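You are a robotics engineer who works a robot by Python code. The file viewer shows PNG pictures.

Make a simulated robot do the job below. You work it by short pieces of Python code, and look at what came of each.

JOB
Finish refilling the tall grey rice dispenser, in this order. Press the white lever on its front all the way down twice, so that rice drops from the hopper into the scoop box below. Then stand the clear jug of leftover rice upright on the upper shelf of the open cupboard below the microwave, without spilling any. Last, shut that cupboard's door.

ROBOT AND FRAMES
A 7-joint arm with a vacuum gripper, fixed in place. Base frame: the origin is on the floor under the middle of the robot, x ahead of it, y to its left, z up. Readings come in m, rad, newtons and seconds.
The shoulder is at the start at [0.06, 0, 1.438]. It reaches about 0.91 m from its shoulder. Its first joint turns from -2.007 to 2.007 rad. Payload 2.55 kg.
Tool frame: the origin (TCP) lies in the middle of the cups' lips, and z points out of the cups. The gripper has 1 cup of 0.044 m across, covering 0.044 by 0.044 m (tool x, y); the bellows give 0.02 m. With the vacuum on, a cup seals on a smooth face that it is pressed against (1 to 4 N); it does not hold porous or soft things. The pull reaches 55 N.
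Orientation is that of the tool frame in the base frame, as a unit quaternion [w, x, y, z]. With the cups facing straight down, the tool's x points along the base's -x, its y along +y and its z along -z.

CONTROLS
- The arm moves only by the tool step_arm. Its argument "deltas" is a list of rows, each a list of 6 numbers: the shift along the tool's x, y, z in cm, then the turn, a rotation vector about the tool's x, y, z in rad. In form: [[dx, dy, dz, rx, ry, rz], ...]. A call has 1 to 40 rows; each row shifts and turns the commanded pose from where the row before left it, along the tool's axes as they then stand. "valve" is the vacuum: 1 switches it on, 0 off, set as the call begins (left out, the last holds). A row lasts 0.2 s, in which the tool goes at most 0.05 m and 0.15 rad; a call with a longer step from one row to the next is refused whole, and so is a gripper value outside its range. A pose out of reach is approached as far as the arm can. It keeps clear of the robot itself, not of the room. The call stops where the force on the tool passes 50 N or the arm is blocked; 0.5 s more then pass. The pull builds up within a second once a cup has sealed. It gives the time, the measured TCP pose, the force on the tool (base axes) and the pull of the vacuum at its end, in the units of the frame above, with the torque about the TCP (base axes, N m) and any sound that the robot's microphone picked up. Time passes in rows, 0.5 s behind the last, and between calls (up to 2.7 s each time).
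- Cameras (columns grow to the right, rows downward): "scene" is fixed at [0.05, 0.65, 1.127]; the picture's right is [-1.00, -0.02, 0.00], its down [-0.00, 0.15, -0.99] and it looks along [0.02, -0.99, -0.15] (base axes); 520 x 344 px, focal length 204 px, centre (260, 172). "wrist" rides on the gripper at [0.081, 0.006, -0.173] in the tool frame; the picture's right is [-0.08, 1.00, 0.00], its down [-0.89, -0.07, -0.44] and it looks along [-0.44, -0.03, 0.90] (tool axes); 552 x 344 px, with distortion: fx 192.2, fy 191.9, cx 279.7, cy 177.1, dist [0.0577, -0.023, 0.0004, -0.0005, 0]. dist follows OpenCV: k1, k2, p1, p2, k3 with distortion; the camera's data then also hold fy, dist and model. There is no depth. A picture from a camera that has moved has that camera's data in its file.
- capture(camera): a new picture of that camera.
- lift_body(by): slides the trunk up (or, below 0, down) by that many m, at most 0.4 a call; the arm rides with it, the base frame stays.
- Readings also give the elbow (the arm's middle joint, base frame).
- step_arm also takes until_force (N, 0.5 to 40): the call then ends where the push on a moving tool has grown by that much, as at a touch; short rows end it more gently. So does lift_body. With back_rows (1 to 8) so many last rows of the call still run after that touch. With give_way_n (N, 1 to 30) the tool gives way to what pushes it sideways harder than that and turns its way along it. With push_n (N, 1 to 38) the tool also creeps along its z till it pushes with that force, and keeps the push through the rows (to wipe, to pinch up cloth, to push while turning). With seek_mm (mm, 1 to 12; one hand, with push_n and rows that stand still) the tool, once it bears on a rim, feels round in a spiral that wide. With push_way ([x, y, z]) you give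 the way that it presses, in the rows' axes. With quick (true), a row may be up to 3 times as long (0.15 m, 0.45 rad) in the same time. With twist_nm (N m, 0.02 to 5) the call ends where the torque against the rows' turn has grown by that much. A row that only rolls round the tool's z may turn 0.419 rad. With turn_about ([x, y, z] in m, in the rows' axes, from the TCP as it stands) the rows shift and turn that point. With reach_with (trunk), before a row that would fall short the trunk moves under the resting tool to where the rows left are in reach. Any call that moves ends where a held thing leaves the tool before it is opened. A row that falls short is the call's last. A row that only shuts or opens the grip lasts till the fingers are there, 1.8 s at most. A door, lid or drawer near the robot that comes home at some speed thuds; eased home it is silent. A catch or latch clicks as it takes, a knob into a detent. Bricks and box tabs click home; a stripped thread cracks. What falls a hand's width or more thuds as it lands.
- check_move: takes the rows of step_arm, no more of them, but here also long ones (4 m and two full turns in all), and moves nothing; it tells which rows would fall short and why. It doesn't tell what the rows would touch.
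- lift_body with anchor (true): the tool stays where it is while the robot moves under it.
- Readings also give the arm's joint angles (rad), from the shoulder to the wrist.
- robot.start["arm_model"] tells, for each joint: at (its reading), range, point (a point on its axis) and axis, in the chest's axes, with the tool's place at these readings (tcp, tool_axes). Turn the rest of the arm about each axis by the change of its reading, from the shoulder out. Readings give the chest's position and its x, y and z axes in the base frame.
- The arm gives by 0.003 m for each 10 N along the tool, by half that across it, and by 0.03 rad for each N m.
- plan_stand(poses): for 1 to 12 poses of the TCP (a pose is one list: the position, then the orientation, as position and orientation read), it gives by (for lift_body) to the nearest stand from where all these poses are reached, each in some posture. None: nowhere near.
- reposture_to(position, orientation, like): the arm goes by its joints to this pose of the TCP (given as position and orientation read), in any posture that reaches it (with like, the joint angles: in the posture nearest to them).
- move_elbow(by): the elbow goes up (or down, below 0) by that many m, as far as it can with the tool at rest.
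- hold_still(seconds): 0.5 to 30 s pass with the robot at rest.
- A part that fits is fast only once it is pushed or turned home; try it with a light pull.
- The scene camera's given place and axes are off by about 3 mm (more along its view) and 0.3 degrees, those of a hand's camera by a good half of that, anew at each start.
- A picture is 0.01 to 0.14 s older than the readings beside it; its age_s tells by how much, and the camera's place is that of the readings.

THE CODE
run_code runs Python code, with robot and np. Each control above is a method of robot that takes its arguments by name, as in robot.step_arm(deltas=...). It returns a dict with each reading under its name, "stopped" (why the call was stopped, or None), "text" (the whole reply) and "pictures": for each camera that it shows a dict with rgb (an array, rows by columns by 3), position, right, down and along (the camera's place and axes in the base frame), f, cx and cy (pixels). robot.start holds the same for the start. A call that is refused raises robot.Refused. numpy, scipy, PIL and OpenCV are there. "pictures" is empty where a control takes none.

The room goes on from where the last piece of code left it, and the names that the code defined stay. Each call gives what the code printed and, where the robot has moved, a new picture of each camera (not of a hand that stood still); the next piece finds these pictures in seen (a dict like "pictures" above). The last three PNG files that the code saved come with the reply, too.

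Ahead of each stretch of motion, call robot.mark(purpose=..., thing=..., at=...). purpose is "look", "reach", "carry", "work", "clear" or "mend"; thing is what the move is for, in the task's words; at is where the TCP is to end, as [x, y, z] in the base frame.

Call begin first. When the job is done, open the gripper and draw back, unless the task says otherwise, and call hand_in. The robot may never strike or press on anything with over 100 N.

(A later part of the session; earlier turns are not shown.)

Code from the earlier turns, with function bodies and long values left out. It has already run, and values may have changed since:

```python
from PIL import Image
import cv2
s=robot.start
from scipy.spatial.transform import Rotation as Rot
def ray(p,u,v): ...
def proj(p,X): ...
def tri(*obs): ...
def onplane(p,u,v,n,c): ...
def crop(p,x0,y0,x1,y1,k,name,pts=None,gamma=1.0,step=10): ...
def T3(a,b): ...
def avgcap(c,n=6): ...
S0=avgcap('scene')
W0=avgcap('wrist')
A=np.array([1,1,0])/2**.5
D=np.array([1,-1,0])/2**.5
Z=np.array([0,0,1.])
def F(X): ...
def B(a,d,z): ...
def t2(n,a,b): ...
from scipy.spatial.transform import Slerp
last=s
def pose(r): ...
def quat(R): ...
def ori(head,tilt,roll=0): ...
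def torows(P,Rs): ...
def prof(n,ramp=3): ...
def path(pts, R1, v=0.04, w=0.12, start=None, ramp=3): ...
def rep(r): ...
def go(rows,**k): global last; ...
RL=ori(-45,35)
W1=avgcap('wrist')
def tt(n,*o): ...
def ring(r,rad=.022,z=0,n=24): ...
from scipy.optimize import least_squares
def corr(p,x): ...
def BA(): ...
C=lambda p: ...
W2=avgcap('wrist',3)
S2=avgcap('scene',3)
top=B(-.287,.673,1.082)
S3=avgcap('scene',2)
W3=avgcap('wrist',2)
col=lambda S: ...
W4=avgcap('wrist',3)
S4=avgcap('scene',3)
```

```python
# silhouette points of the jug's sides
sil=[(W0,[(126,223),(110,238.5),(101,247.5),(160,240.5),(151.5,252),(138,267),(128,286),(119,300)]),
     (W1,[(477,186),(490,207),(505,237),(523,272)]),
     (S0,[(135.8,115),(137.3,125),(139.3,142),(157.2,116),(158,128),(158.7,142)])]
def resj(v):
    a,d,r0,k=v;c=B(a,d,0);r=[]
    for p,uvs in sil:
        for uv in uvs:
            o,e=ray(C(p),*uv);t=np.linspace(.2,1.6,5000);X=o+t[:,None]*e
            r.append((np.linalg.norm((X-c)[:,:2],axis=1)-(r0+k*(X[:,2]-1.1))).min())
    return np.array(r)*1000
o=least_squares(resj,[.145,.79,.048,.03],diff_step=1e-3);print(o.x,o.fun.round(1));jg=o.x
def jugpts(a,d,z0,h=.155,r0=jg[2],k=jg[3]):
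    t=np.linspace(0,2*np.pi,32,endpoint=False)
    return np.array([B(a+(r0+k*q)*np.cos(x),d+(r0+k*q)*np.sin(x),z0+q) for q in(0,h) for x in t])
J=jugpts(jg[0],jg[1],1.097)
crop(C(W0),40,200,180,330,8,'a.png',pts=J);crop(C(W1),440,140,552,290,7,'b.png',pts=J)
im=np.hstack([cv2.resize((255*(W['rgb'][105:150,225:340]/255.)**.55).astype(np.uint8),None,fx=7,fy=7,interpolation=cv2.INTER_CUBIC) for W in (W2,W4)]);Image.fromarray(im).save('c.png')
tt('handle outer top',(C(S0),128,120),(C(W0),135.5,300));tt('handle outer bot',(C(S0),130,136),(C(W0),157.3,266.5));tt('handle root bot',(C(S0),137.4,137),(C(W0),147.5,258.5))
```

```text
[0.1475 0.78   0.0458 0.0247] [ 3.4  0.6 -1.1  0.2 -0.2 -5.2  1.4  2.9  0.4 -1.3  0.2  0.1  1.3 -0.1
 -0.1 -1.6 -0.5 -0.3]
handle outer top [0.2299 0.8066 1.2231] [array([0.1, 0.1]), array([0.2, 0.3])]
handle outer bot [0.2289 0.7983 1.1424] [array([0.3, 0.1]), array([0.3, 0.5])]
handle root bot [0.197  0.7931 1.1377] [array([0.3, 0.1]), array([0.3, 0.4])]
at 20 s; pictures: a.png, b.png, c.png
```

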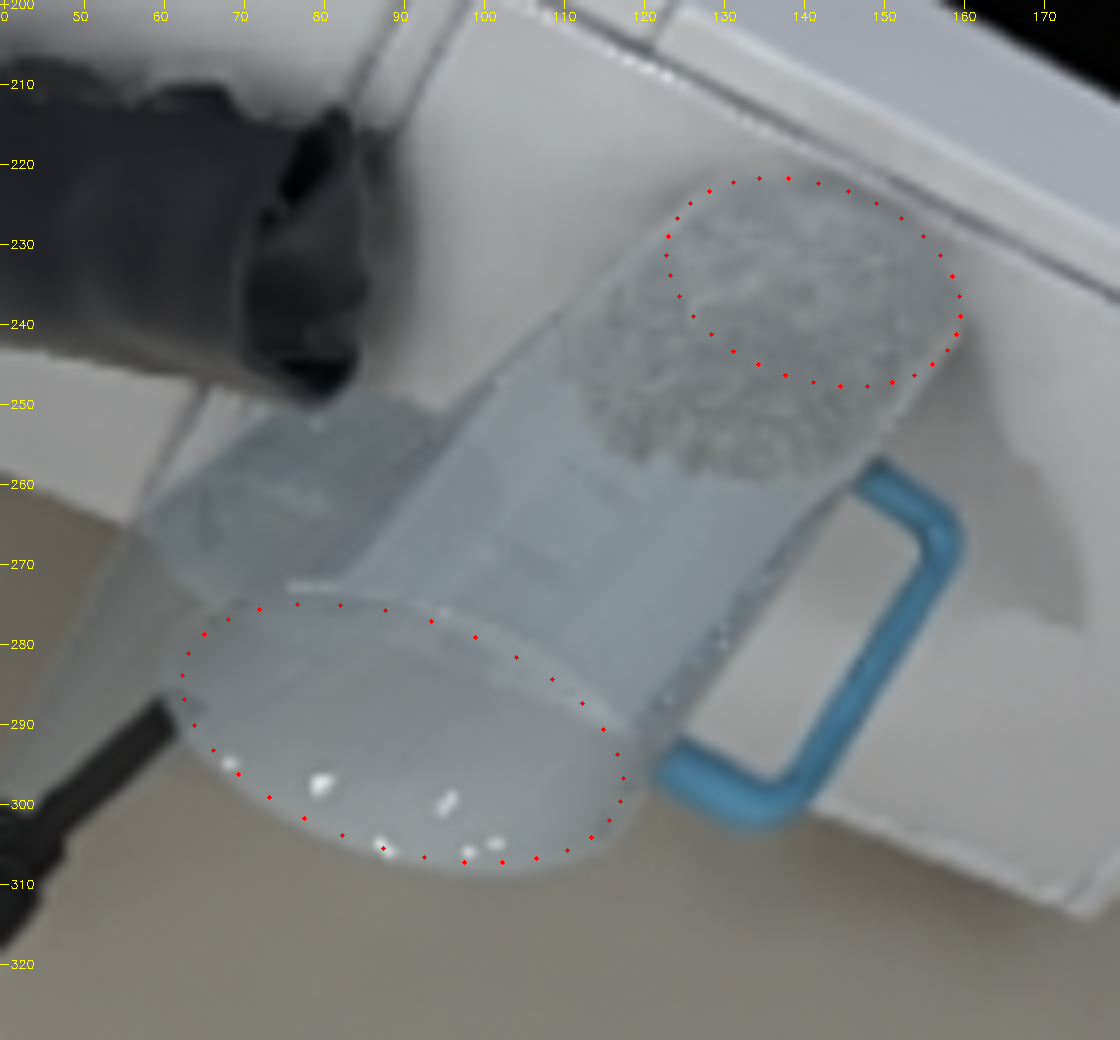

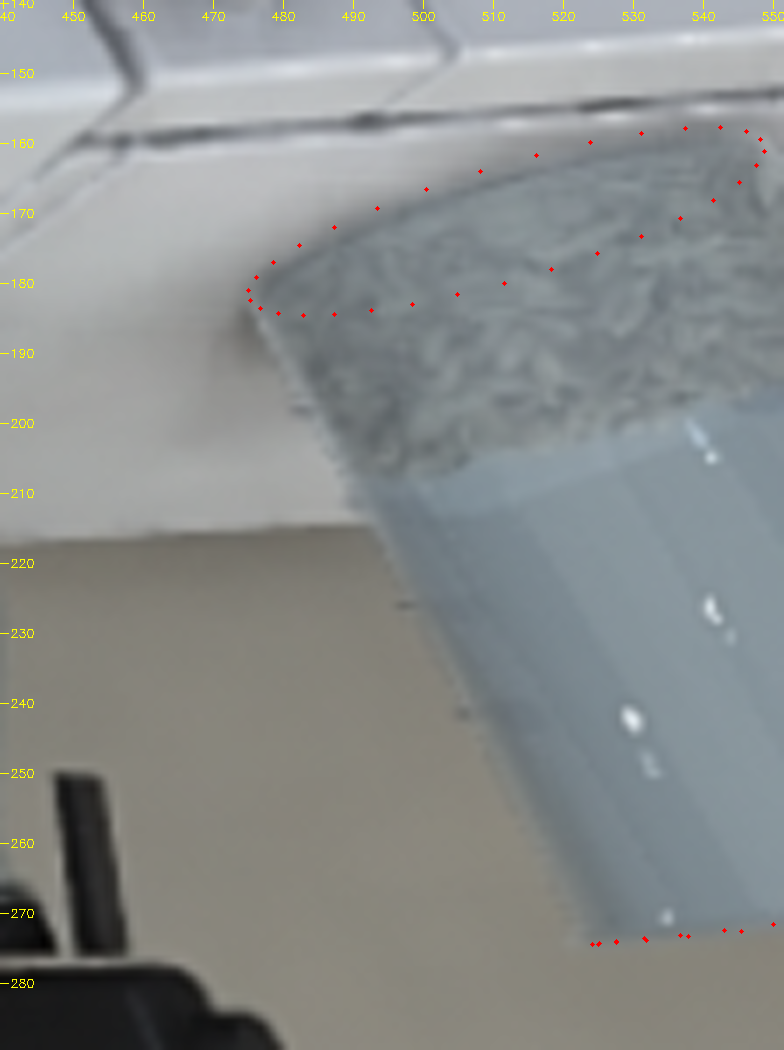

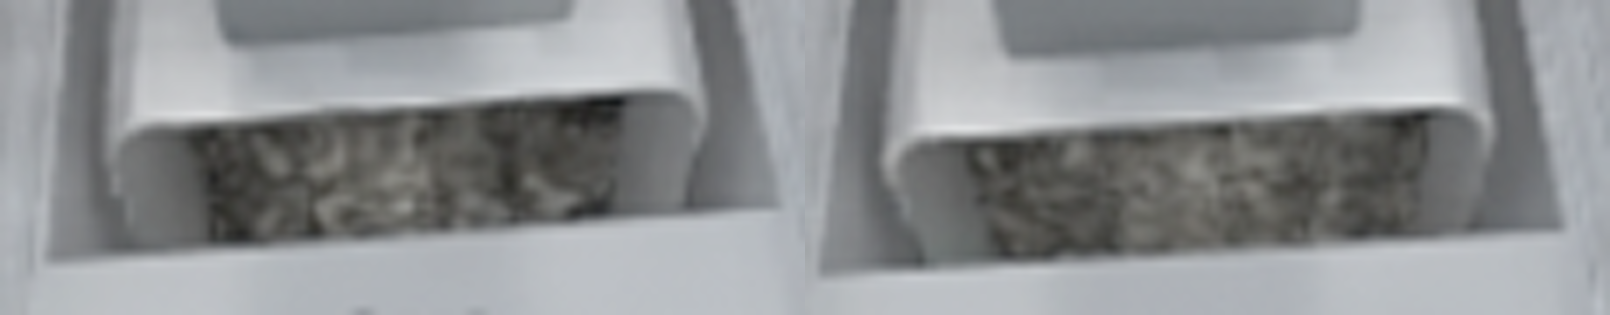

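```python
AM=s['arm_model'];q0=np.array(AM['at']);PT=np.array(AM['point']);AX=np.array(AM['axis']);AX/=np.linalg.norm(AX,axis=1)[:,None];LIM=np.array(AM['range'])
def fk(q,chest=None,full=False):
    chest=np.array(last['chest position'] if chest is None else chest)
    R=np.eye(3);t=np.zeros(3);pts=[]
    for i in range(7):
        pts.append(R@PT[i]+t+chest)
        Ri=Rot.from_rotvec(AX[i]*(q[i]-q0[i])).as_matrix();t=t+R@(PT[i]-Ri@PT[i]);R=R@Ri
    p=R@np.array(AM['tcp'])+t+chest;Rt=Rot.from_matrix(R@np.array(AM['tool_axes']).T)
    return (p,Rt,np.array(pts)) if full else (p,Rt)
def ik(p,R,qs,chest=None):
    def f(q):
        a,b=fk(q,chest);return np.r_[(a-p)*10,(R.inv()*b).as_rotvec()*3,.02*(q-qs)]
    o=least_squares(f,np.clip(qs,LIM[:,0]+1e-3,LIM[:,1]-1e-3),bounds=(LIM[:,0],LIM[:,1]));return o.x,np.abs(o.fun[:6]).max()
qn=np.array(last['joint angles']);print(fk(qn)[0],last['position'])
RJ=ori(-45,90)
preJ=B(.148,.655,1.18)
qJ,e=ik(preJ,RJ,np.array([.6,1,0,2,0,-1.2,0]));print(qJ,e)
up=B(-.287,.64,1.10);qU,e=ik(up,RL,qn);print(qU,e)
for t in np.linspace(0,1,11):
    p,R=fk(qU+(qJ-qU)*t);print(round(t,1),F(p),F(R.apply([0,0,1])),F(R.apply([1,0,0])))
for z in (.31,.35,.40,.44):
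    print(z,'W',[F(onplane(C(W0),*uv,Z,z))[:2] for uv in[(243,164.5),(250,162.5),(257.5,169)]],'S',[F(onplane(C(S0),*uv,Z,z))[:2] for uv in[(112,273),(121,272),(126.5,276)]])
tt('shelf',(C(S0),173.3,280.7),(C(W0),222,134.5));tt('opening',(C(S0),172.3,239),(C(W0),212.5,143))
```

```text
[ 0.28   -0.6835  1.0047] [0.2786, -0.6824, 1.0042]
[ 0.4815  1.2535  0.0449  1.811   0.3041 -1.5405 -0.0105] 9.824336882748517e-05
[ 1.4257  1.1127  0.1418  1.1022  0.9342  0.4397 -1.434 ] 0.00025090047097275914
0.0 [-0.287  0.64   1.1  ] [ 0.      0.5735 -0.8192] [ 0.     -0.8192 -0.5735]
0.1 [-0.2666  0.6462  1.0743] [-0.1105  0.5355 -0.8372] [ 0.0262 -0.8405 -0.5411]
0.2 [-0.2448  0.6529  1.0586] [-0.2186  0.5244 -0.8229] [ 0.0348 -0.8386 -0.5437]
0.3 [-0.2196  0.6615  1.0525] [-0.3137  0.5441 -0.7782] [ 0.0235 -0.8148 -0.5792]
0.4 [-0.189   0.6718  1.0551] [-0.3844  0.5939 -0.7068] [-0.0071 -0.7675 -0.641 ]
0.5 [-0.1511  0.6827  1.0652] [-0.4208  0.6682 -0.6136] [-0.0514 -0.6928 -0.7192]
0.6 [-0.1047  0.6919  1.0812] [-0.4157  0.7571 -0.504 ] [-0.098  -0.5883 -0.8027]
0.7 [-0.0497  0.6967  1.1019] [-0.3663  0.8478 -0.3835] [-0.1312 -0.4551 -0.8807]
0.8 [0.0125 0.6938 1.1259] [-0.2748  0.9265 -0.2569] [-0.1341 -0.3015 -0.944 ]
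0.9 [0.0796 0.6805 1.1522] [-0.1488  0.9805 -0.1281] [-0.0926 -0.1428 -0.9854]
1.0 [0.148 0.655 1.18 ] [ 0.  1. -0.] [ 0. -0. -1.]
0.31 W [array([0.3219, 0.7931]), array([0.3489, 0.7512]), array([0.4156, 0.7566])] S [array([0.347, 1.03 ]), array([0.3051, 1.0027]), array([0.2896, 0.935 ])]
0.35 W [array([0.3174, 0.775 ]), array([0.3434, 0.7345]), array([0.4079, 0.7397])] S [array([0.3544, 0.9586]), array([0.3146, 0.9326]), array([0.2998, 0.8682])]
0.4 W [array([0.3117, 0.7524]), array([0.3366, 0.7136]), array([0.3983, 0.7186])] S [array([0.3637, 0.8693]), array([0.3264, 0.845 ]), array([0.3126, 0.7847])]
0.44 W [array([0.3072, 0.7343]), array([0.3312, 0.6969]), array([0.3906, 0.7017])] S [array([0.371 , 0.7978]), array([0.3358, 0.7749]), array([0.3228, 0.7179])]
shelf [0.1018 0.7154 0.2976] [array([-0.8,  0.1]), array([-0.4, -0.7])]
opening [0.1077 0.6714 0.5806] [array([-1.1,  0.1]), array([-0.6, -1. ])]
at 20 s; pictures: none, as the robot has not moved
```

```python
def bez(Cp,n=400):
    u=np.linspace(0,1,n);Q=np.repeat(np.array(Cp)[None],n,0)
    while Q.shape[1]>1: Q=Q[:,:-1]*(1-u)[:,None,None]+Q[:,1:]*u[:,None,None]
    return Q[:,0]
def resample(Q,f):
    L=np.r_[0,np.cumsum(np.linalg.norm(np.diff(Q,axis=0),axis=1))];return np.stack([np.interp(f*L[-1],L,Q[:,k]) for k in range(3)],1)
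sm=lambda x:(lambda y:y*y*(3-2*y))(np.clip(x,0,1))
hd=lambda p:np.degrees(np.arctan2(p[1],p[0]-.06))
cJ=B(.148,.782,1.18);hJ=hd(cJ);HJ=np.array([np.cos(np.radians(hJ)),np.sin(np.radians(hJ)),0]);print(hJ)
preJ=cJ-HJ*.125;up=B(-.285,.655,1.10)
def plan2(p0,R0):
    f=prof(20);P=resample(bez([p0,B(-.27,.58,1.16),B(.10,.52,1.18),preJ]),f)
    Rs=[ori(-45+(hd(p)+45)*sm(t/.22),35+55*sm((t-.15)/.85)) for p,t in zip(P,f)];Rs[0]=R0
    return P,Rs
P,Rs=plan2(up,RL);q=qU.copy()
for p,R in zip(P,Rs):
    q[2]=.08;q,e=ik(p,R,q);print(F(p),q.round(2),round(e,4))
ra=path([B(-.286,.677,1.09),up],RL,v=.025,ramp=1);rb=torows(P,Rs)
print(np.abs(np.linalg.norm(np.array(rb)[:,3:],axis=1)).max(),np.linalg.norm(np.array(rb)[:,:3],axis=1).max())
print(robot.check_move(deltas=ra+rb+[[0,0,9,0,0,0]])['text'])
```

```text
-36.87595458626611
[-0.285  0.655  1.1  ] [ 1.41  1.18  0.07  1.07  0.87  0.45 -1.35] 0.0001
[-0.2838  0.6508  1.1033] [ 1.41  1.15  0.09  1.1   0.89  0.44 -1.37] 0.0
[-0.2783  0.6413  1.1107] [ 1.4   1.07  0.12  1.18  0.95  0.39 -1.41] 0.0001
[-0.2648  0.6285  1.1203] [ 1.37  0.95  0.17  1.32  1.09  0.27 -1.43] 0.0002
[-0.2417  0.6146  1.1304] [ 1.29  0.79  0.31  1.41  1.28  0.1  -1.43] 0.0005
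[-0.2162  0.6037  1.1383] [ 1.22  0.59  0.59  1.35  1.36  0.01 -1.37] 0.0008
[-0.1894  0.595   1.1449] [ 1.18  0.33  1.    1.16  1.36 -0.   -1.36] 0.001
[-0.162   0.5881  1.1504] [ 1.14  0.5   0.55  1.62  0.01 -0.24 -0.01] 0.002
[-0.134   0.5827  1.1552] [ 1.1   0.6   0.32  1.88  0.01 -0.44 -0.  ] 0.0001
[-0.1058  0.5788  1.1595] [ 1.05  0.66  0.22  2.03  0.   -0.64 -0.  ] 0.0001
[-0.0773  0.5763  1.1632] [ 1.    0.71  0.18  2.12  0.   -0.84 -0.  ] 0.0001
[-0.0486  0.5753  1.1666] [ 0.95  0.77  0.17  2.18  0.   -1.04 -0.  ] 0.0001
[-0.02    0.576   1.1696] [ 0.9   0.85  0.15  2.2   0.   -1.23 -0.  ] 0.0001
[0.0086 0.5788 1.1723] [ 0.85  0.94  0.14  2.19  0.   -1.39 -0.  ] 0.0
[0.0369 0.5839 1.1746] [ 0.79  1.03  0.12  2.16  0.   -1.52 -0.  ] 0.0
[0.0644 0.5923 1.1766] [ 0.74  1.1   0.1   2.11  0.   -1.61 -0.  ] 0.0
[0.0903 0.6049 1.1783] [ 0.7   1.17  0.08  2.04  0.   -1.65 -0.  ] 0.0
[0.1124 0.6233 1.1794] [ 0.66  1.21  0.06  1.97  0.   -1.64 -0.  ] 0.0
[0.1242 0.6406 1.1799] [ 0.65  1.24  0.05  1.9   0.   -1.61 -0.  ] 0.0
[0.129 0.653 1.18 ] [ 0.64  1.24  0.05  1.85  0.   -1.58 -0.  ] 0.0
[0.1303 0.6583 1.18  ] [ 0.64  1.24  0.06  1.82  0.   -1.56 -0.  ] 0.0
0.17593423424350083 2.8851807414703345
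every row is in reach
at 20 s; pictures: scene, wrist
```

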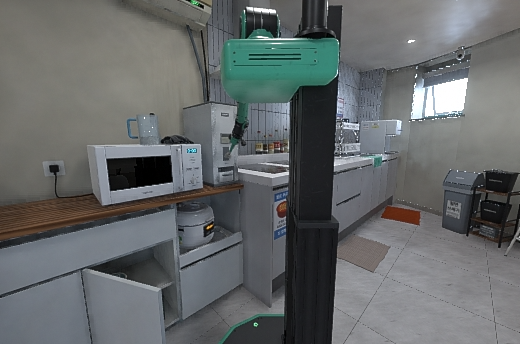

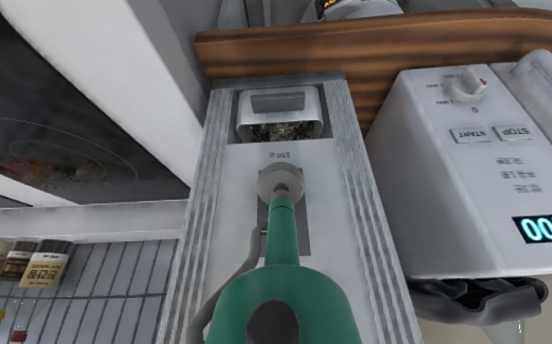

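```python
qU,_=ik(up,RL,qn);qJ,_=ik(preJ,ori(hJ,90),np.array([.64,1.24,.06,1.82,0,-1.56,0]))
def plan2(p0,R0,n=24):
    f=prof(n,2);P=resample(bez([p0,B(-.26,.59,1.16),B(.10,.53,1.18),preJ]),f);Rs=[];q=qU.copy()
    for p,t in zip(P,f):
        k=sm(t/.36);q[4]=qU[4]*(1-k);q[6]=qU[6]*(1-k);q[2]=.08
        g=np.clip((t-.15)/.85,0,1);q[5]=qU[5]+(qJ[5]-qU[5])*sm(g)
        def ff(v):
            z=q.copy();z[[0,1,3]]=v;return fk(z)[0]-p
        q[[0,1,3]]=least_squares(ff,q[[0,1,3]]).x;Rs.append(fk(q)[1])
    Rs[0]=R0;Rs[-1]=ori(hJ,90);return P,Rs
P,Rs=plan2(up,RL);q=qU.copy()
for p,R in zip(P,Rs):
    q,e=ik(p,R,q);print(F(p),F(R.apply([0,0,1])).round(2),q.round(2),F(p+R.apply([-.06,0,-.15]))[1].round(3))
rb=torows(P,Rs)
print(np.linalg.norm(np.array(rb)[:,3:],axis=1).round(2))
print(robot.check_move(deltas=ra+rb+[[0,0,9,0,0,0]])['text'])
```

```text
[-0.285  0.655  1.1  ] [ 0.    0.57 -0.82] [ 1.41  1.17  0.1   1.06  0.87  0.45 -1.35] 0.618
[-0.2831  0.6511  1.1036] [ 0.    0.57 -0.82] [ 1.41  1.15  0.1   1.08  0.86  0.45 -1.34] 0.615
[-0.2759  0.6423  1.1113] [ 0.01  0.55 -0.84] [ 1.4   1.1   0.1   1.14  0.83  0.45 -1.3 ] 0.61
[-0.2604  0.6307  1.1211] [ 0.01  0.51 -0.86] [ 1.38  1.04  0.09  1.22  0.74  0.45 -1.15] 0.606
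[-0.2424  0.6212  1.1288] [ 0.    0.46 -0.89] [ 1.35  0.99  0.08  1.29  0.6   0.45 -0.93] 0.605
[-0.2231  0.6133  1.1352] [-0.02  0.41 -0.91] [ 1.3   0.95  0.06  1.35  0.44  0.44 -0.68] 0.606
[-0.2031  0.6066  1.1406] [-0.06  0.37 -0.93] [ 1.24  0.89  0.06  1.42  0.28  0.41 -0.43] 0.605
[-0.1826  0.6008  1.1454] [-0.1   0.36 -0.93] [ 1.19  0.84  0.08  1.5   0.13  0.34 -0.21] 0.599
[-0.1618  0.5959  1.1496] [-0.13  0.39 -0.91] [ 1.14  0.77  0.1   1.59  0.04  0.25 -0.05] 0.59
[-0.1408  0.5918  1.1534] [-0.14  0.43 -0.89] [ 1.11  0.71  0.13  1.68  0.    0.14 -0.  ] 0.578
[-0.1195  0.5885  1.1568] [-0.14  0.49 -0.86] [ 1.07  0.65  0.17  1.77  0.    0.02 -0.  ] 0.565
[-0.0981  0.5858  1.16  ] [-0.14  0.55 -0.82] [ 1.04  0.61  0.21  1.85 -0.   -0.12  0.  ] 0.551
[-0.0766  0.584   1.1629] [-0.13  0.62 -0.78] [ 1.    0.57  0.24  1.92 -0.   -0.27  0.  ] 0.537
[-0.055   0.5829  1.1655] [-0.12  0.68 -0.72] [ 0.96  0.55  0.28  1.97 -0.   -0.43  0.  ] 0.524
[-0.0333  0.5827  1.1679] [-0.1   0.74 -0.66] [ 0.92  0.55  0.33  2.01 -0.   -0.58  0.  ] 0.511
[-0.0117  0.5835  1.1701] [-0.08  0.8  -0.6 ] [ 0.88  0.56  0.37  2.03 -0.   -0.74  0.  ] 0.5
[0.0099 0.5854 1.1722] [-0.05  0.85 -0.53] [ 0.84  0.58  0.41  2.03 -0.   -0.89  0.  ] 0.49
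[0.0314 0.5886 1.174 ] [-0.02  0.89 -0.46] [ 0.8   0.62  0.44  2.01 -0.   -1.03  0.  ] 0.482
[0.0526 0.5935 1.1757] [ 0.02  0.93 -0.38] [ 0.77  0.67  0.48  1.97 -0.   -1.16  0.  ] 0.477
[0.0731 0.6004 1.1771] [ 0.05  0.95 -0.3 ] [ 0.73  0.73  0.5   1.92 -0.   -1.27  0.  ] 0.475
[0.0926 0.6101 1.1783] [ 0.09  0.97 -0.22] [ 0.7   0.79  0.51  1.85 -0.   -1.37  0.  ] 0.477
[0.1099 0.6232 1.1793] [ 0.12  0.98 -0.14] [ 0.67  0.87  0.51  1.76 -0.   -1.44  0.  ] 0.484
[0.1233 0.6403 1.1798] [ 0.14  0.99 -0.06] [ 0.65  0.96  0.5   1.66 -0.   -1.49  0.  ] 0.495
[0.1288 0.6528 1.18  ] [ 0.14  0.99 -0.01] [ 0.64  1.01  0.49  1.6  -0.   -1.51  0.  ] 0.505
[0.1303 0.6583 1.18  ] [ 0.14  0.99 -0.  ] [ 0.64  1.03  0.48  1.57  0.   -1.51 -0.  ] 0.51
[0.01 0.03 0.07 0.08 0.09 0.08 0.06 0.04 0.05 0.07 0.08 0.09 0.09 0.09
 0.09 0.09 0.09 0.09 0.09 0.09 0.09 0.08 0.04 0.01]
every row is in reach
at 20 s; pictures: scene, wrist
```

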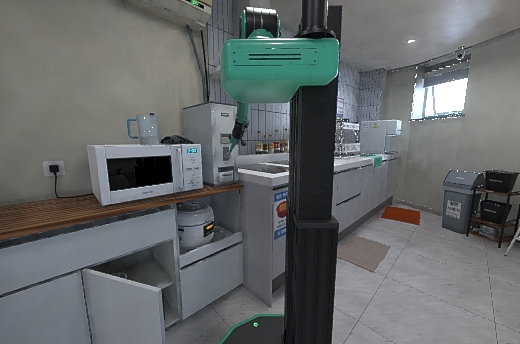

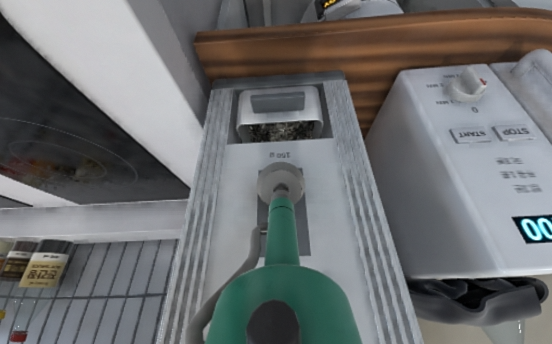

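```python
robot.mark(purpose='clear',thing='white lever of the rice dispenser',at=list(map(float,up)))
go(ra)
W5=last['pictures']['wrist']
P,Rs=plan2(*pose(last),n=21);rb=torows(P,Rs)
robot.mark(purpose='reach',thing='clear jug of leftover rice',at=list(map(float,preJ)))
go(rb)
W6=avgcap('wrist');S6=avgcap('scene');r6=last
crop(W5,200,70,360,280,5,'a.png');crop(C(W6),0,0,552,344,3,'b.png',step=20,pts=jugpts(.148,.782,1.10,.15,.046,.033));crop(S6,200,125,260,190,14,'c.png')
```

```text
clock: 21.2
position: [0.2599, -0.666, 1.097]
orientation: [0.279, 0.368, 0.88, -0.112]
contact_force: [0.2, -0.5, -0.4]
moment: [0.03, 0.01, -0.03]
pull: 0.2
joint angles: [1.412, 1.168, 0.124, 1.023, 0.864, 0.463, -1.335]
elbow: [0.1089, -0.3002, 1.5091]
joints allow a turn about the tool's z of: [4.363, -1.745]
trunk travel left (down, up): [-0.99, 0.0]
chest position: [-0.0016, -0.002, 1.4379]
chest axes: [[1.0, -0.0001, 0.0002], [0.0001, 1.0, 0.0013], [-0.0002, -0.0013, 1.0]]
F pos [-0.2872  0.6547  1.097 ] tool z [ 0.0043  0.5734 -0.8193] force [-0.2121  0.495  -0.4   ] stopped None
Traceback (most recent call last):
  File "code17", line 4, in <module>
    W5=last['pictures']['wrist']
       ~~~~~~~~~~~~~~~~^^^^^^^^^
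KeyError: 'wrist'
at 21 s; pictures: scene, wrist
```

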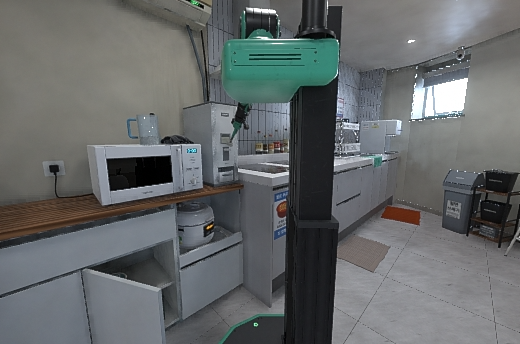

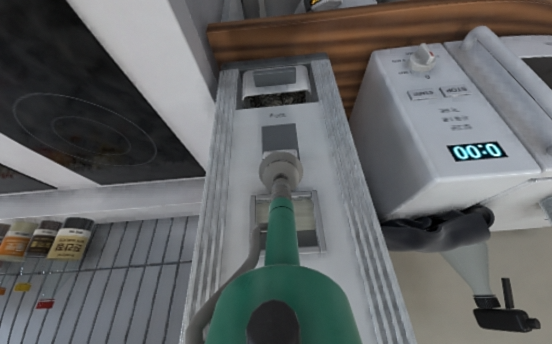

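```python
W5=avgcap('wrist')
def rect(p,d,a0,a1,z0,z1,k=4000):
    aa,zz=np.meshgrid(np.linspace(a0,a1,int(abs(a1-a0)*k)),np.linspace(z1,z0,int((z1-z0)*k)))
    X=aa.reshape(-1,1)*A+d*D+zz.reshape(-1,1)*Z;uv=proj(C(p),X).astype(np.float32)
    return cv2.remap(p['rgb'],uv[:,0].reshape(aa.shape),uv[:,1].reshape(aa.shape),cv2.INTER_CUBIC)
Image.fromarray(np.hstack([(255*(rect(W,.699,-.22,-.355,.88,1.19,3500)/255.)**.7).astype(np.uint8) for W in (W1,W3,W5)])).save('a.png')
```

```text
at 21 s; pictures: a.png
```

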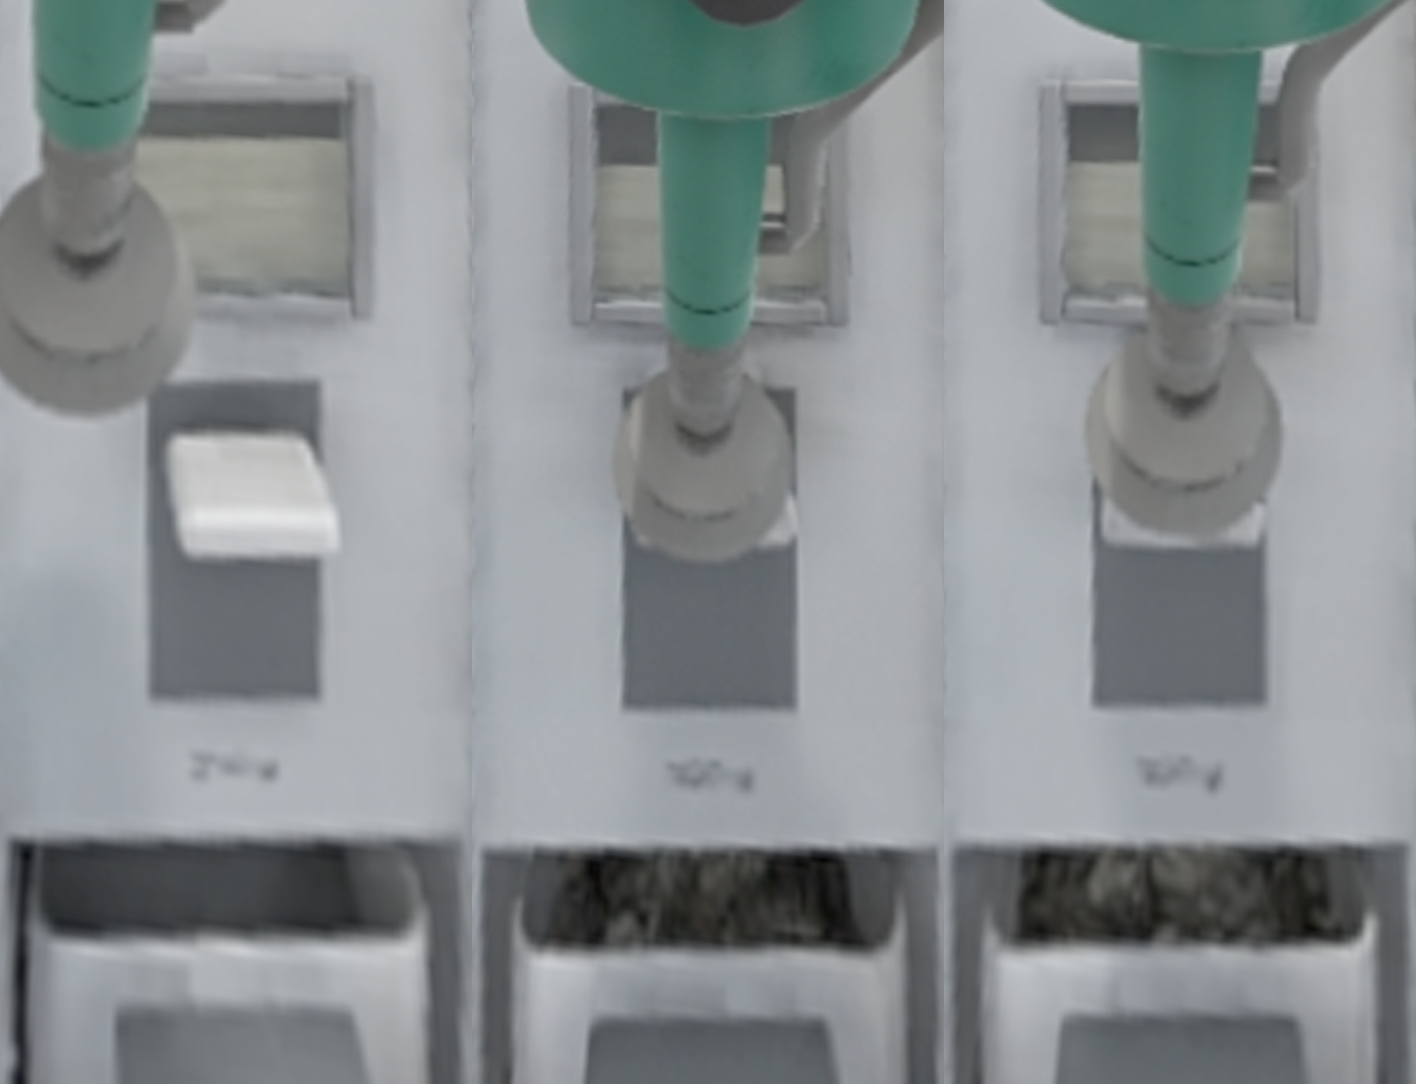

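```python
P,Rs=plan2(*pose(last),n=21);rb=torows(P,Rs)
robot.mark(purpose='reach',thing='clear jug of leftover rice',at=list(map(float,preJ)))
go(rb)
W6=avgcap('wrist');S6=avgcap('scene');r6=last
crop(C(W6),0,0,552,344,3,'b.png',step=20,pts=jugpts(.148,.782,1.10,.15,.046,.033));crop(C(W6),210,60,350,230,7,'c.png',pts=jugpts(.148,.782,1.10,.15,.046,.033))
```

```text
clock: 27.7
position: [0.5571, -0.3739, 1.1797]
orientation: [0.671, 0.223, 0.672, -0.222]
contact_force: [0.3, 0.3, -0.6]
moment: [0.0, 0.02, -0.02]
pull: 0.0
joint angles: [0.649, 1.063, 0.398, 1.634, -0.01, -1.524, 0.002]
elbow: [0.2997, -0.1798, 1.4954]
joints allow a turn about the tool's z of: [2.967, -2.967]
trunk travel left (down, up): [-0.99, 0.0]
chest position: [0.002, 0.0002, 1.4363]
chest axes: [[1.0, 0.0, -0.0009], [0.0, 1.0, 0.0001], [0.0009, -0.0001, 1.0]]
F pos [0.1295 0.6583 1.1797] tool z [ 0.145   0.9894 -0.0018] force [ 0.4243 -0.     -0.6   ] stopped None
at 28 s; pictures: scene, wrist, b.png, c.png
```

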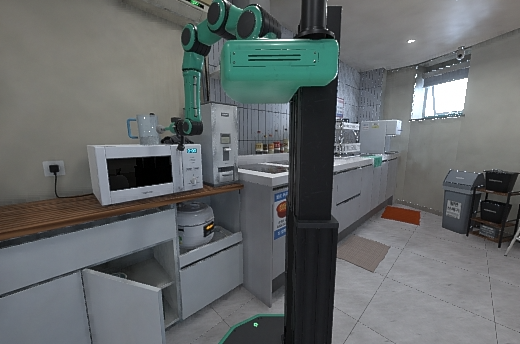

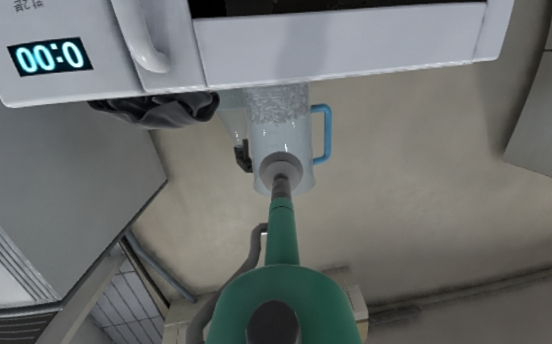

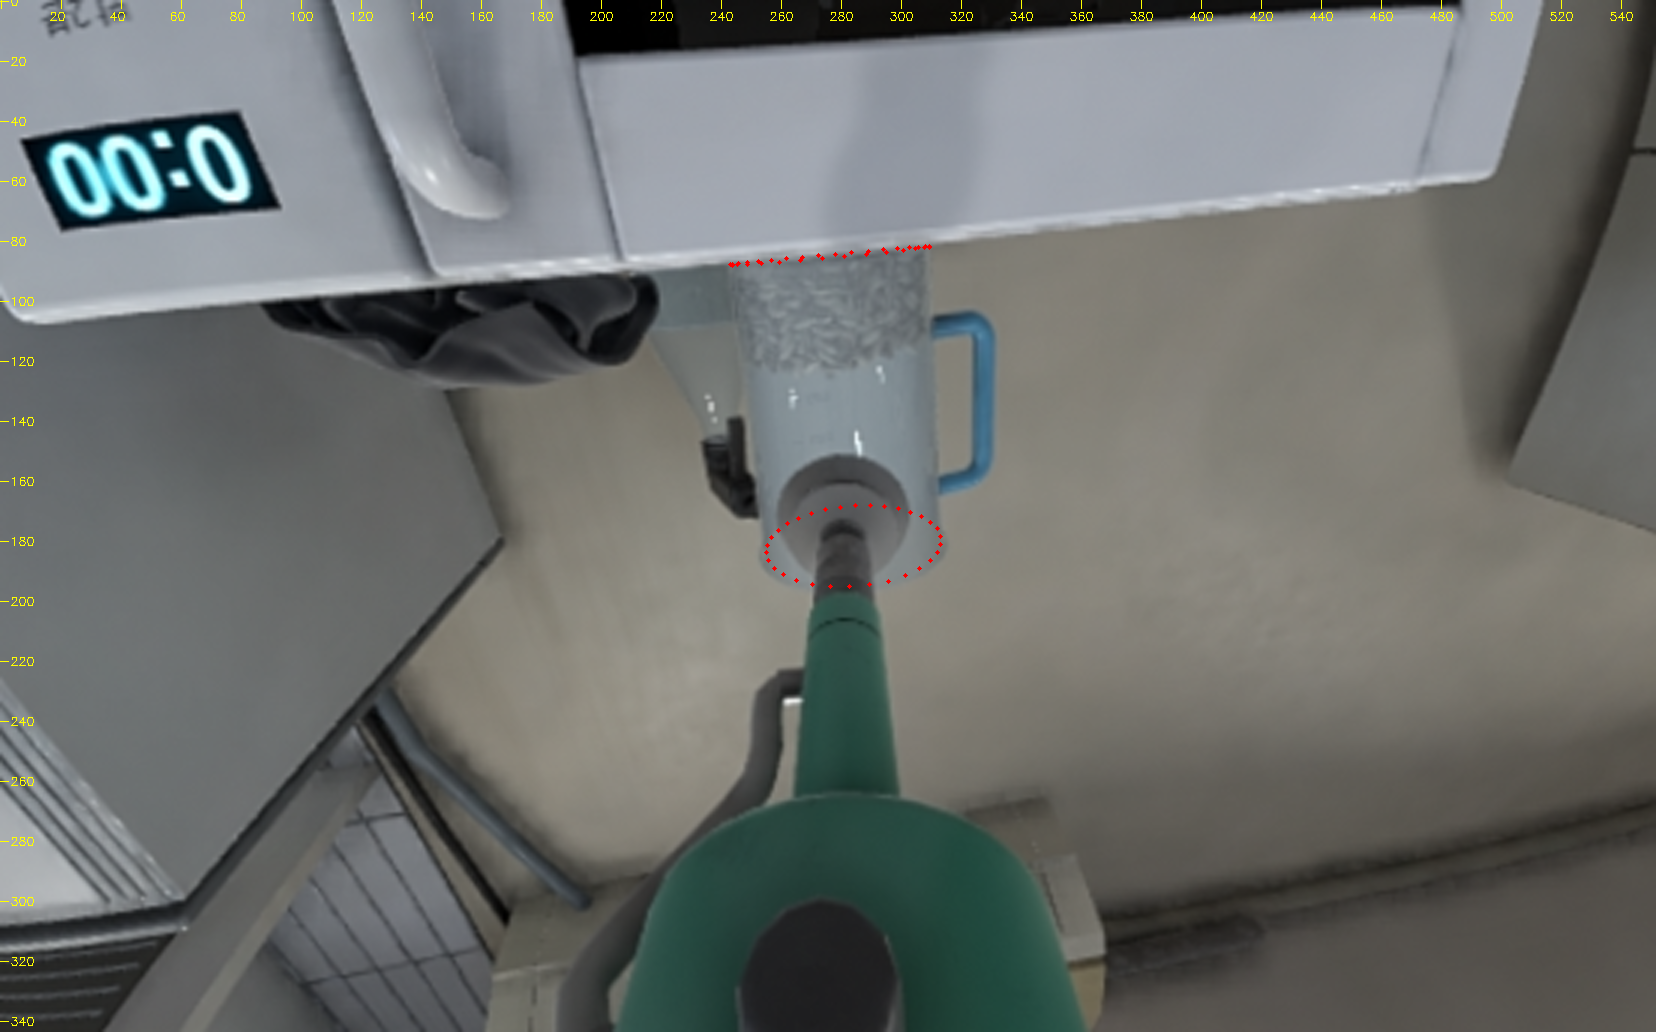

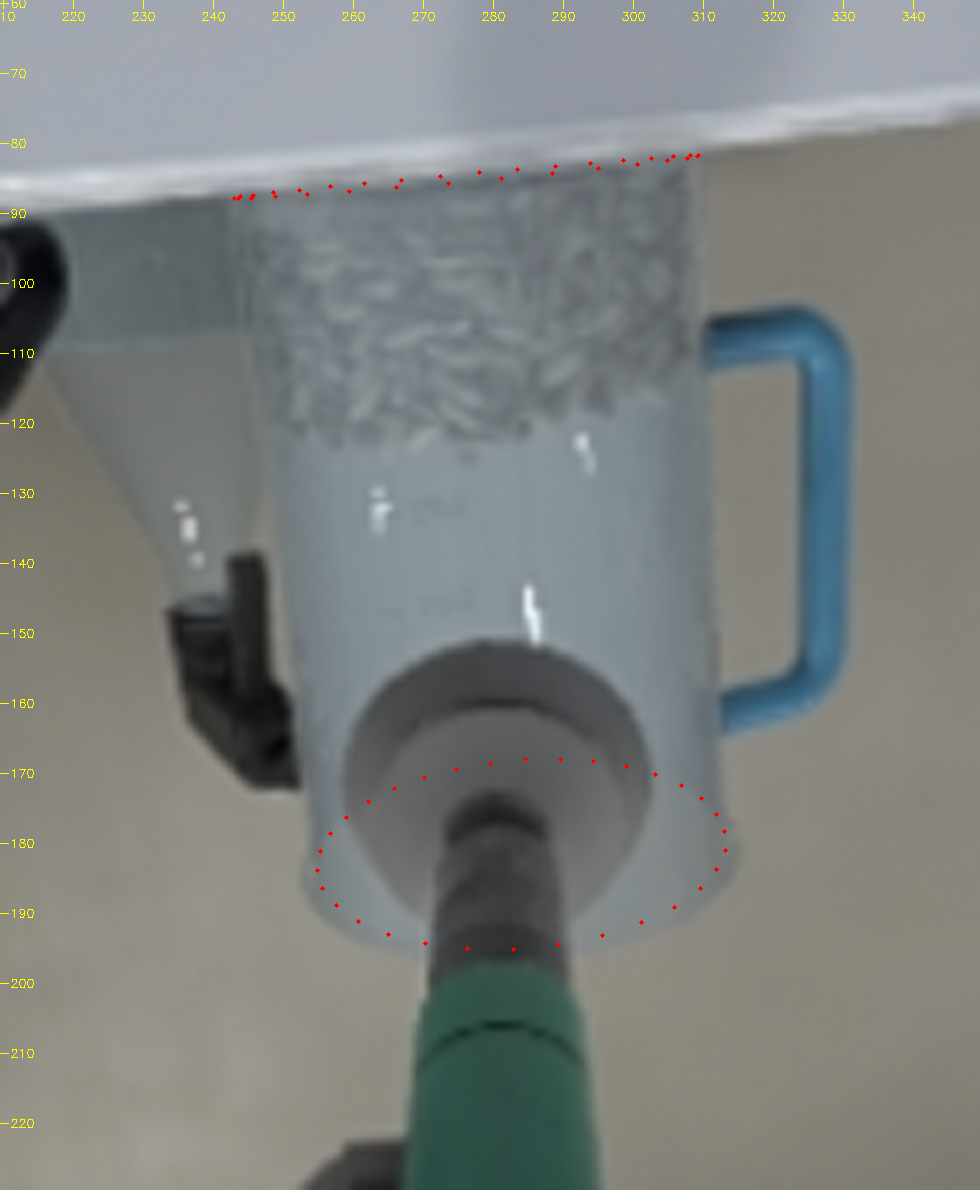

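```python
RJ=ori(hJ,90);cJ=B(.148,.782,1.158);gJ=cJ-HJ*(.048-.007)
robot.mark(purpose='reach',thing='clear jug of leftover rice',at=list(map(float,gJ)))
p0,R0=pose(last)
Q=bez([p0,cJ-HJ*.10,cJ-HJ*.075,gJ]);st=np.array([8,14,14,12,9,7,5,4,3.5,3,3,2.5,2]);f=np.r_[0,np.cumsum(st)/st.sum()]
go(torows(resample(Q,f),Slerp([0,1],Rot.concatenate([R0,RJ]))(np.clip(f,0,1)))+[[0]*6]*2,valve=1)
W7=avgcap('wrist',3);crop(C(W7),190,60,380,280,5,'c.png',pts=jugpts(.148,.782,1.10,.15,.046,.033))
```

```text
clock: 31.5
position: [0.6257, -0.4239, 1.1593]
orientation: [0.675, 0.222, 0.667, -0.223]
contact_force: [-0.8, 1.2, 1.5]
mean force: [-0.36, 0.48, 0.05]
moment: [-0.07, -0.16, 0.1]
pull: 54.4
joint angles: [0.644, 1.302, 0.257, 1.271, -0.003, -1.267, 0.002]
elbow: [0.3038, -0.1839, 1.4429]
joints allow a turn about the tool's z of: [2.967, -2.967]
trunk travel left (down, up): [-0.99, 0.0]
chest position: [-0.0056, 0.0042, 1.4365]
chest axes: [[1.0, 0.0, 0.0042], [0.0, 1.0, -0.0027], [-0.0042, 0.0027, 1.0]]
F pos [0.1427 0.7422 1.1593] tool z [0.1445 0.9894 0.0112] force [ 0.2828 -1.4142  1.5   ] stopped None
at 32 s; pictures: scene, wrist, c.png
```

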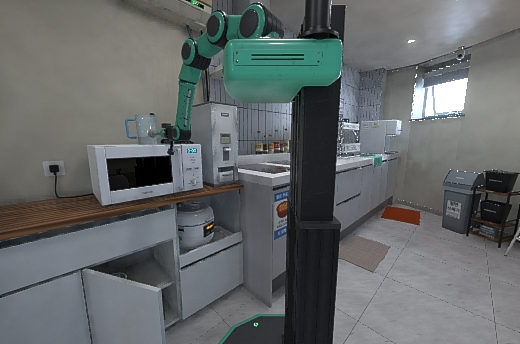

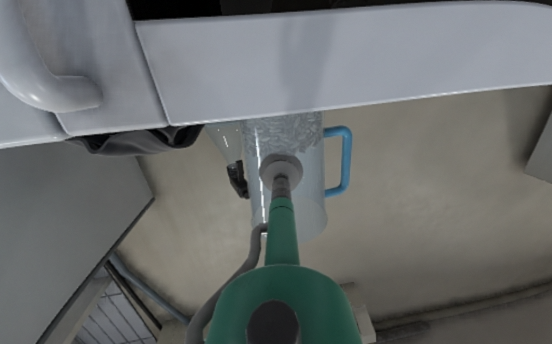

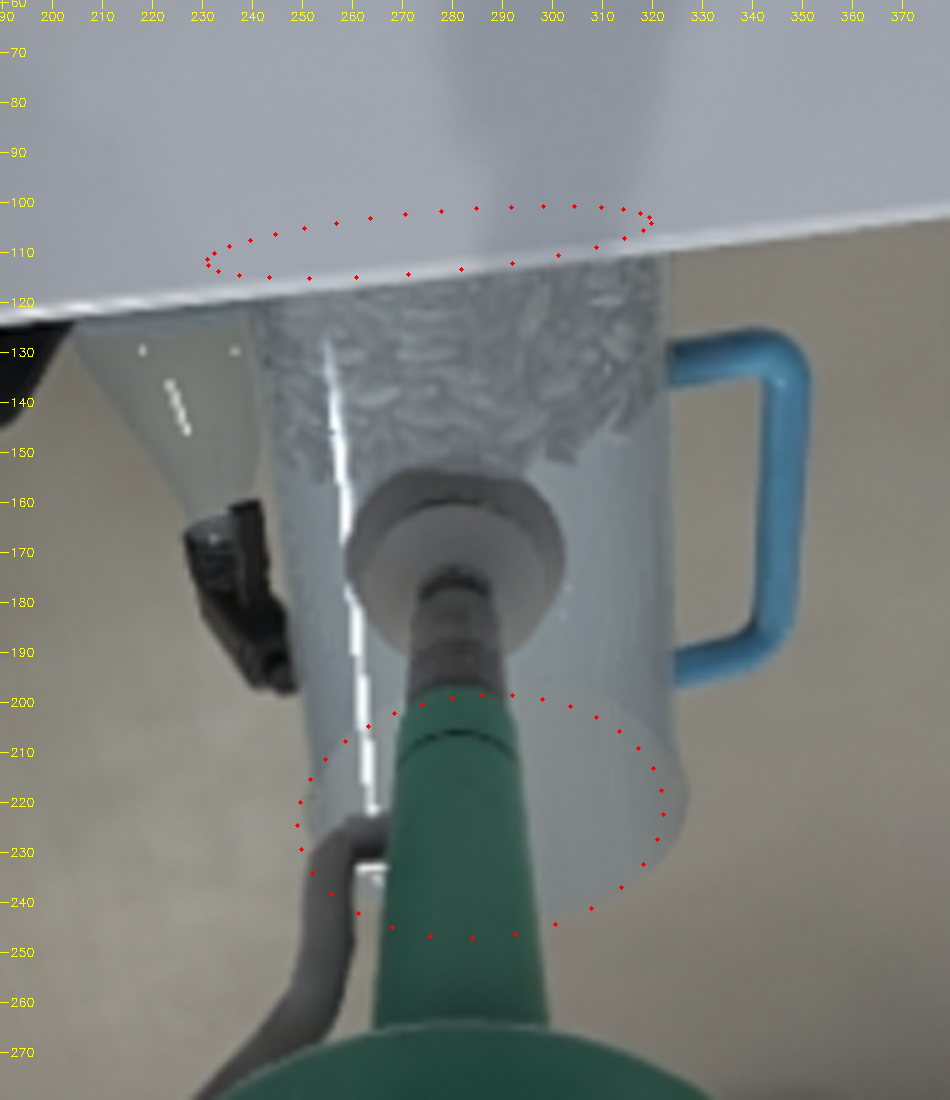

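```python
def Hv(h): return np.array([np.cos(np.radians(h)),np.sin(np.radians(h)),0])
p0,R0=pose(last)
for a,d,z,dh in [(.185,.555,1.185,0),(.185,.555,1.22,0),(.185,.555,1.26,0),(.185,.555,1.30,0),(.185,.53,1.22,0),(.185,.555,1.2,12)]:
    c=B(a,d,z);h=hd(c)+dh;t=c-Hv(h)*.046
    rows=path([p0+Z*.04,p0+Z*.04-HJ*.08,t],ori(h,90),v=.025)
    q,e=ik(t,ori(h,90),np.array(last['joint angles']))
    print(a,d,z,round(h,1),q.round(2),round(e,4),robot.check_move(deltas=rows)['text'])
```

```text
0.185 0.555 1.185 -29.5 [ 0.51  0.96  0.58  1.92  0.   -1.89 -0.  ] 0.0001 every row is in reach
0.185 0.555 1.22 -29.5 [ 0.51  0.84  0.56  2.04  0.   -1.87 -0.  ] 0.0001 every row is in reach
0.185 0.555 1.26 -29.5 [ 0.51  0.71  0.51  2.16  0.   -1.82 -0.  ] 0.0001 every row is in reach
0.185 0.555 1.3 -29.5 [ 0.51  0.58  0.45  2.28  0.   -1.74 -0.  ] 0.0002 every row is in reach
0.185 0.53 1.22 -28.7 [ 0.5   0.84  0.59  2.08  0.   -1.94 -0.  ] 0.0001 every row is in reach
0.185 0.555 1.2 -17.5 [ 0.8   0.91  0.55  1.94 -0.51 -1.8  -0.13] 0.0002 every row is in reach
at 32 s; pictures: scene, wrist
```

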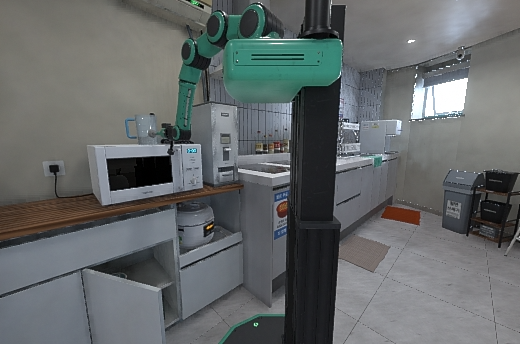

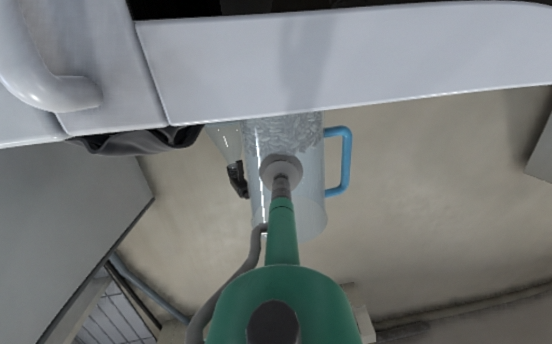

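```python
t=p0+Z*.03-HJ*.012
robot.mark(purpose='carry',thing='clear jug of leftover rice',at=list(map(float,t)))
go(path([p0+Z*.022,t],RJ,v=.009,ramp=1))
W8=avgcap('wrist',3);S8=avgcap('scene',3);crop(C(W8),190,60,380,280,5,'b.png');crop(S8,110,90,210,165,10,'c.png')
```

```text
clock: 32.9
position: [0.6158, -0.4166, 1.1891]
orientation: [0.667, 0.226, 0.673, -0.225]
contact_force: [-0.3, -0.1, -3.6]
moment: [0.09, 0.13, 0.12]
pull: 55.1
joint angles: [0.639, 1.162, 0.291, 1.407, 0.007, -1.276, -0.003]
elbow: [0.3037, -0.1821, 1.479]
joints allow a turn about the tool's z of: [2.967, -2.967]
trunk travel left (down, up): [-0.99, 0.0]
chest position: [-0.0061, 0.0031, 1.4365]
chest axes: [[1.0, 0.0, 0.0038], [0.0, 1.0, -0.0024], [-0.0038, 0.0024, 1.0]]
F pos [0.1409 0.73   1.1891] tool z [ 0.1357  0.9907 -0.0085] force [-0.2828 -0.1414 -3.6   ] stopped None
at 33 s; pictures: scene, wrist, b.png, c.png
```

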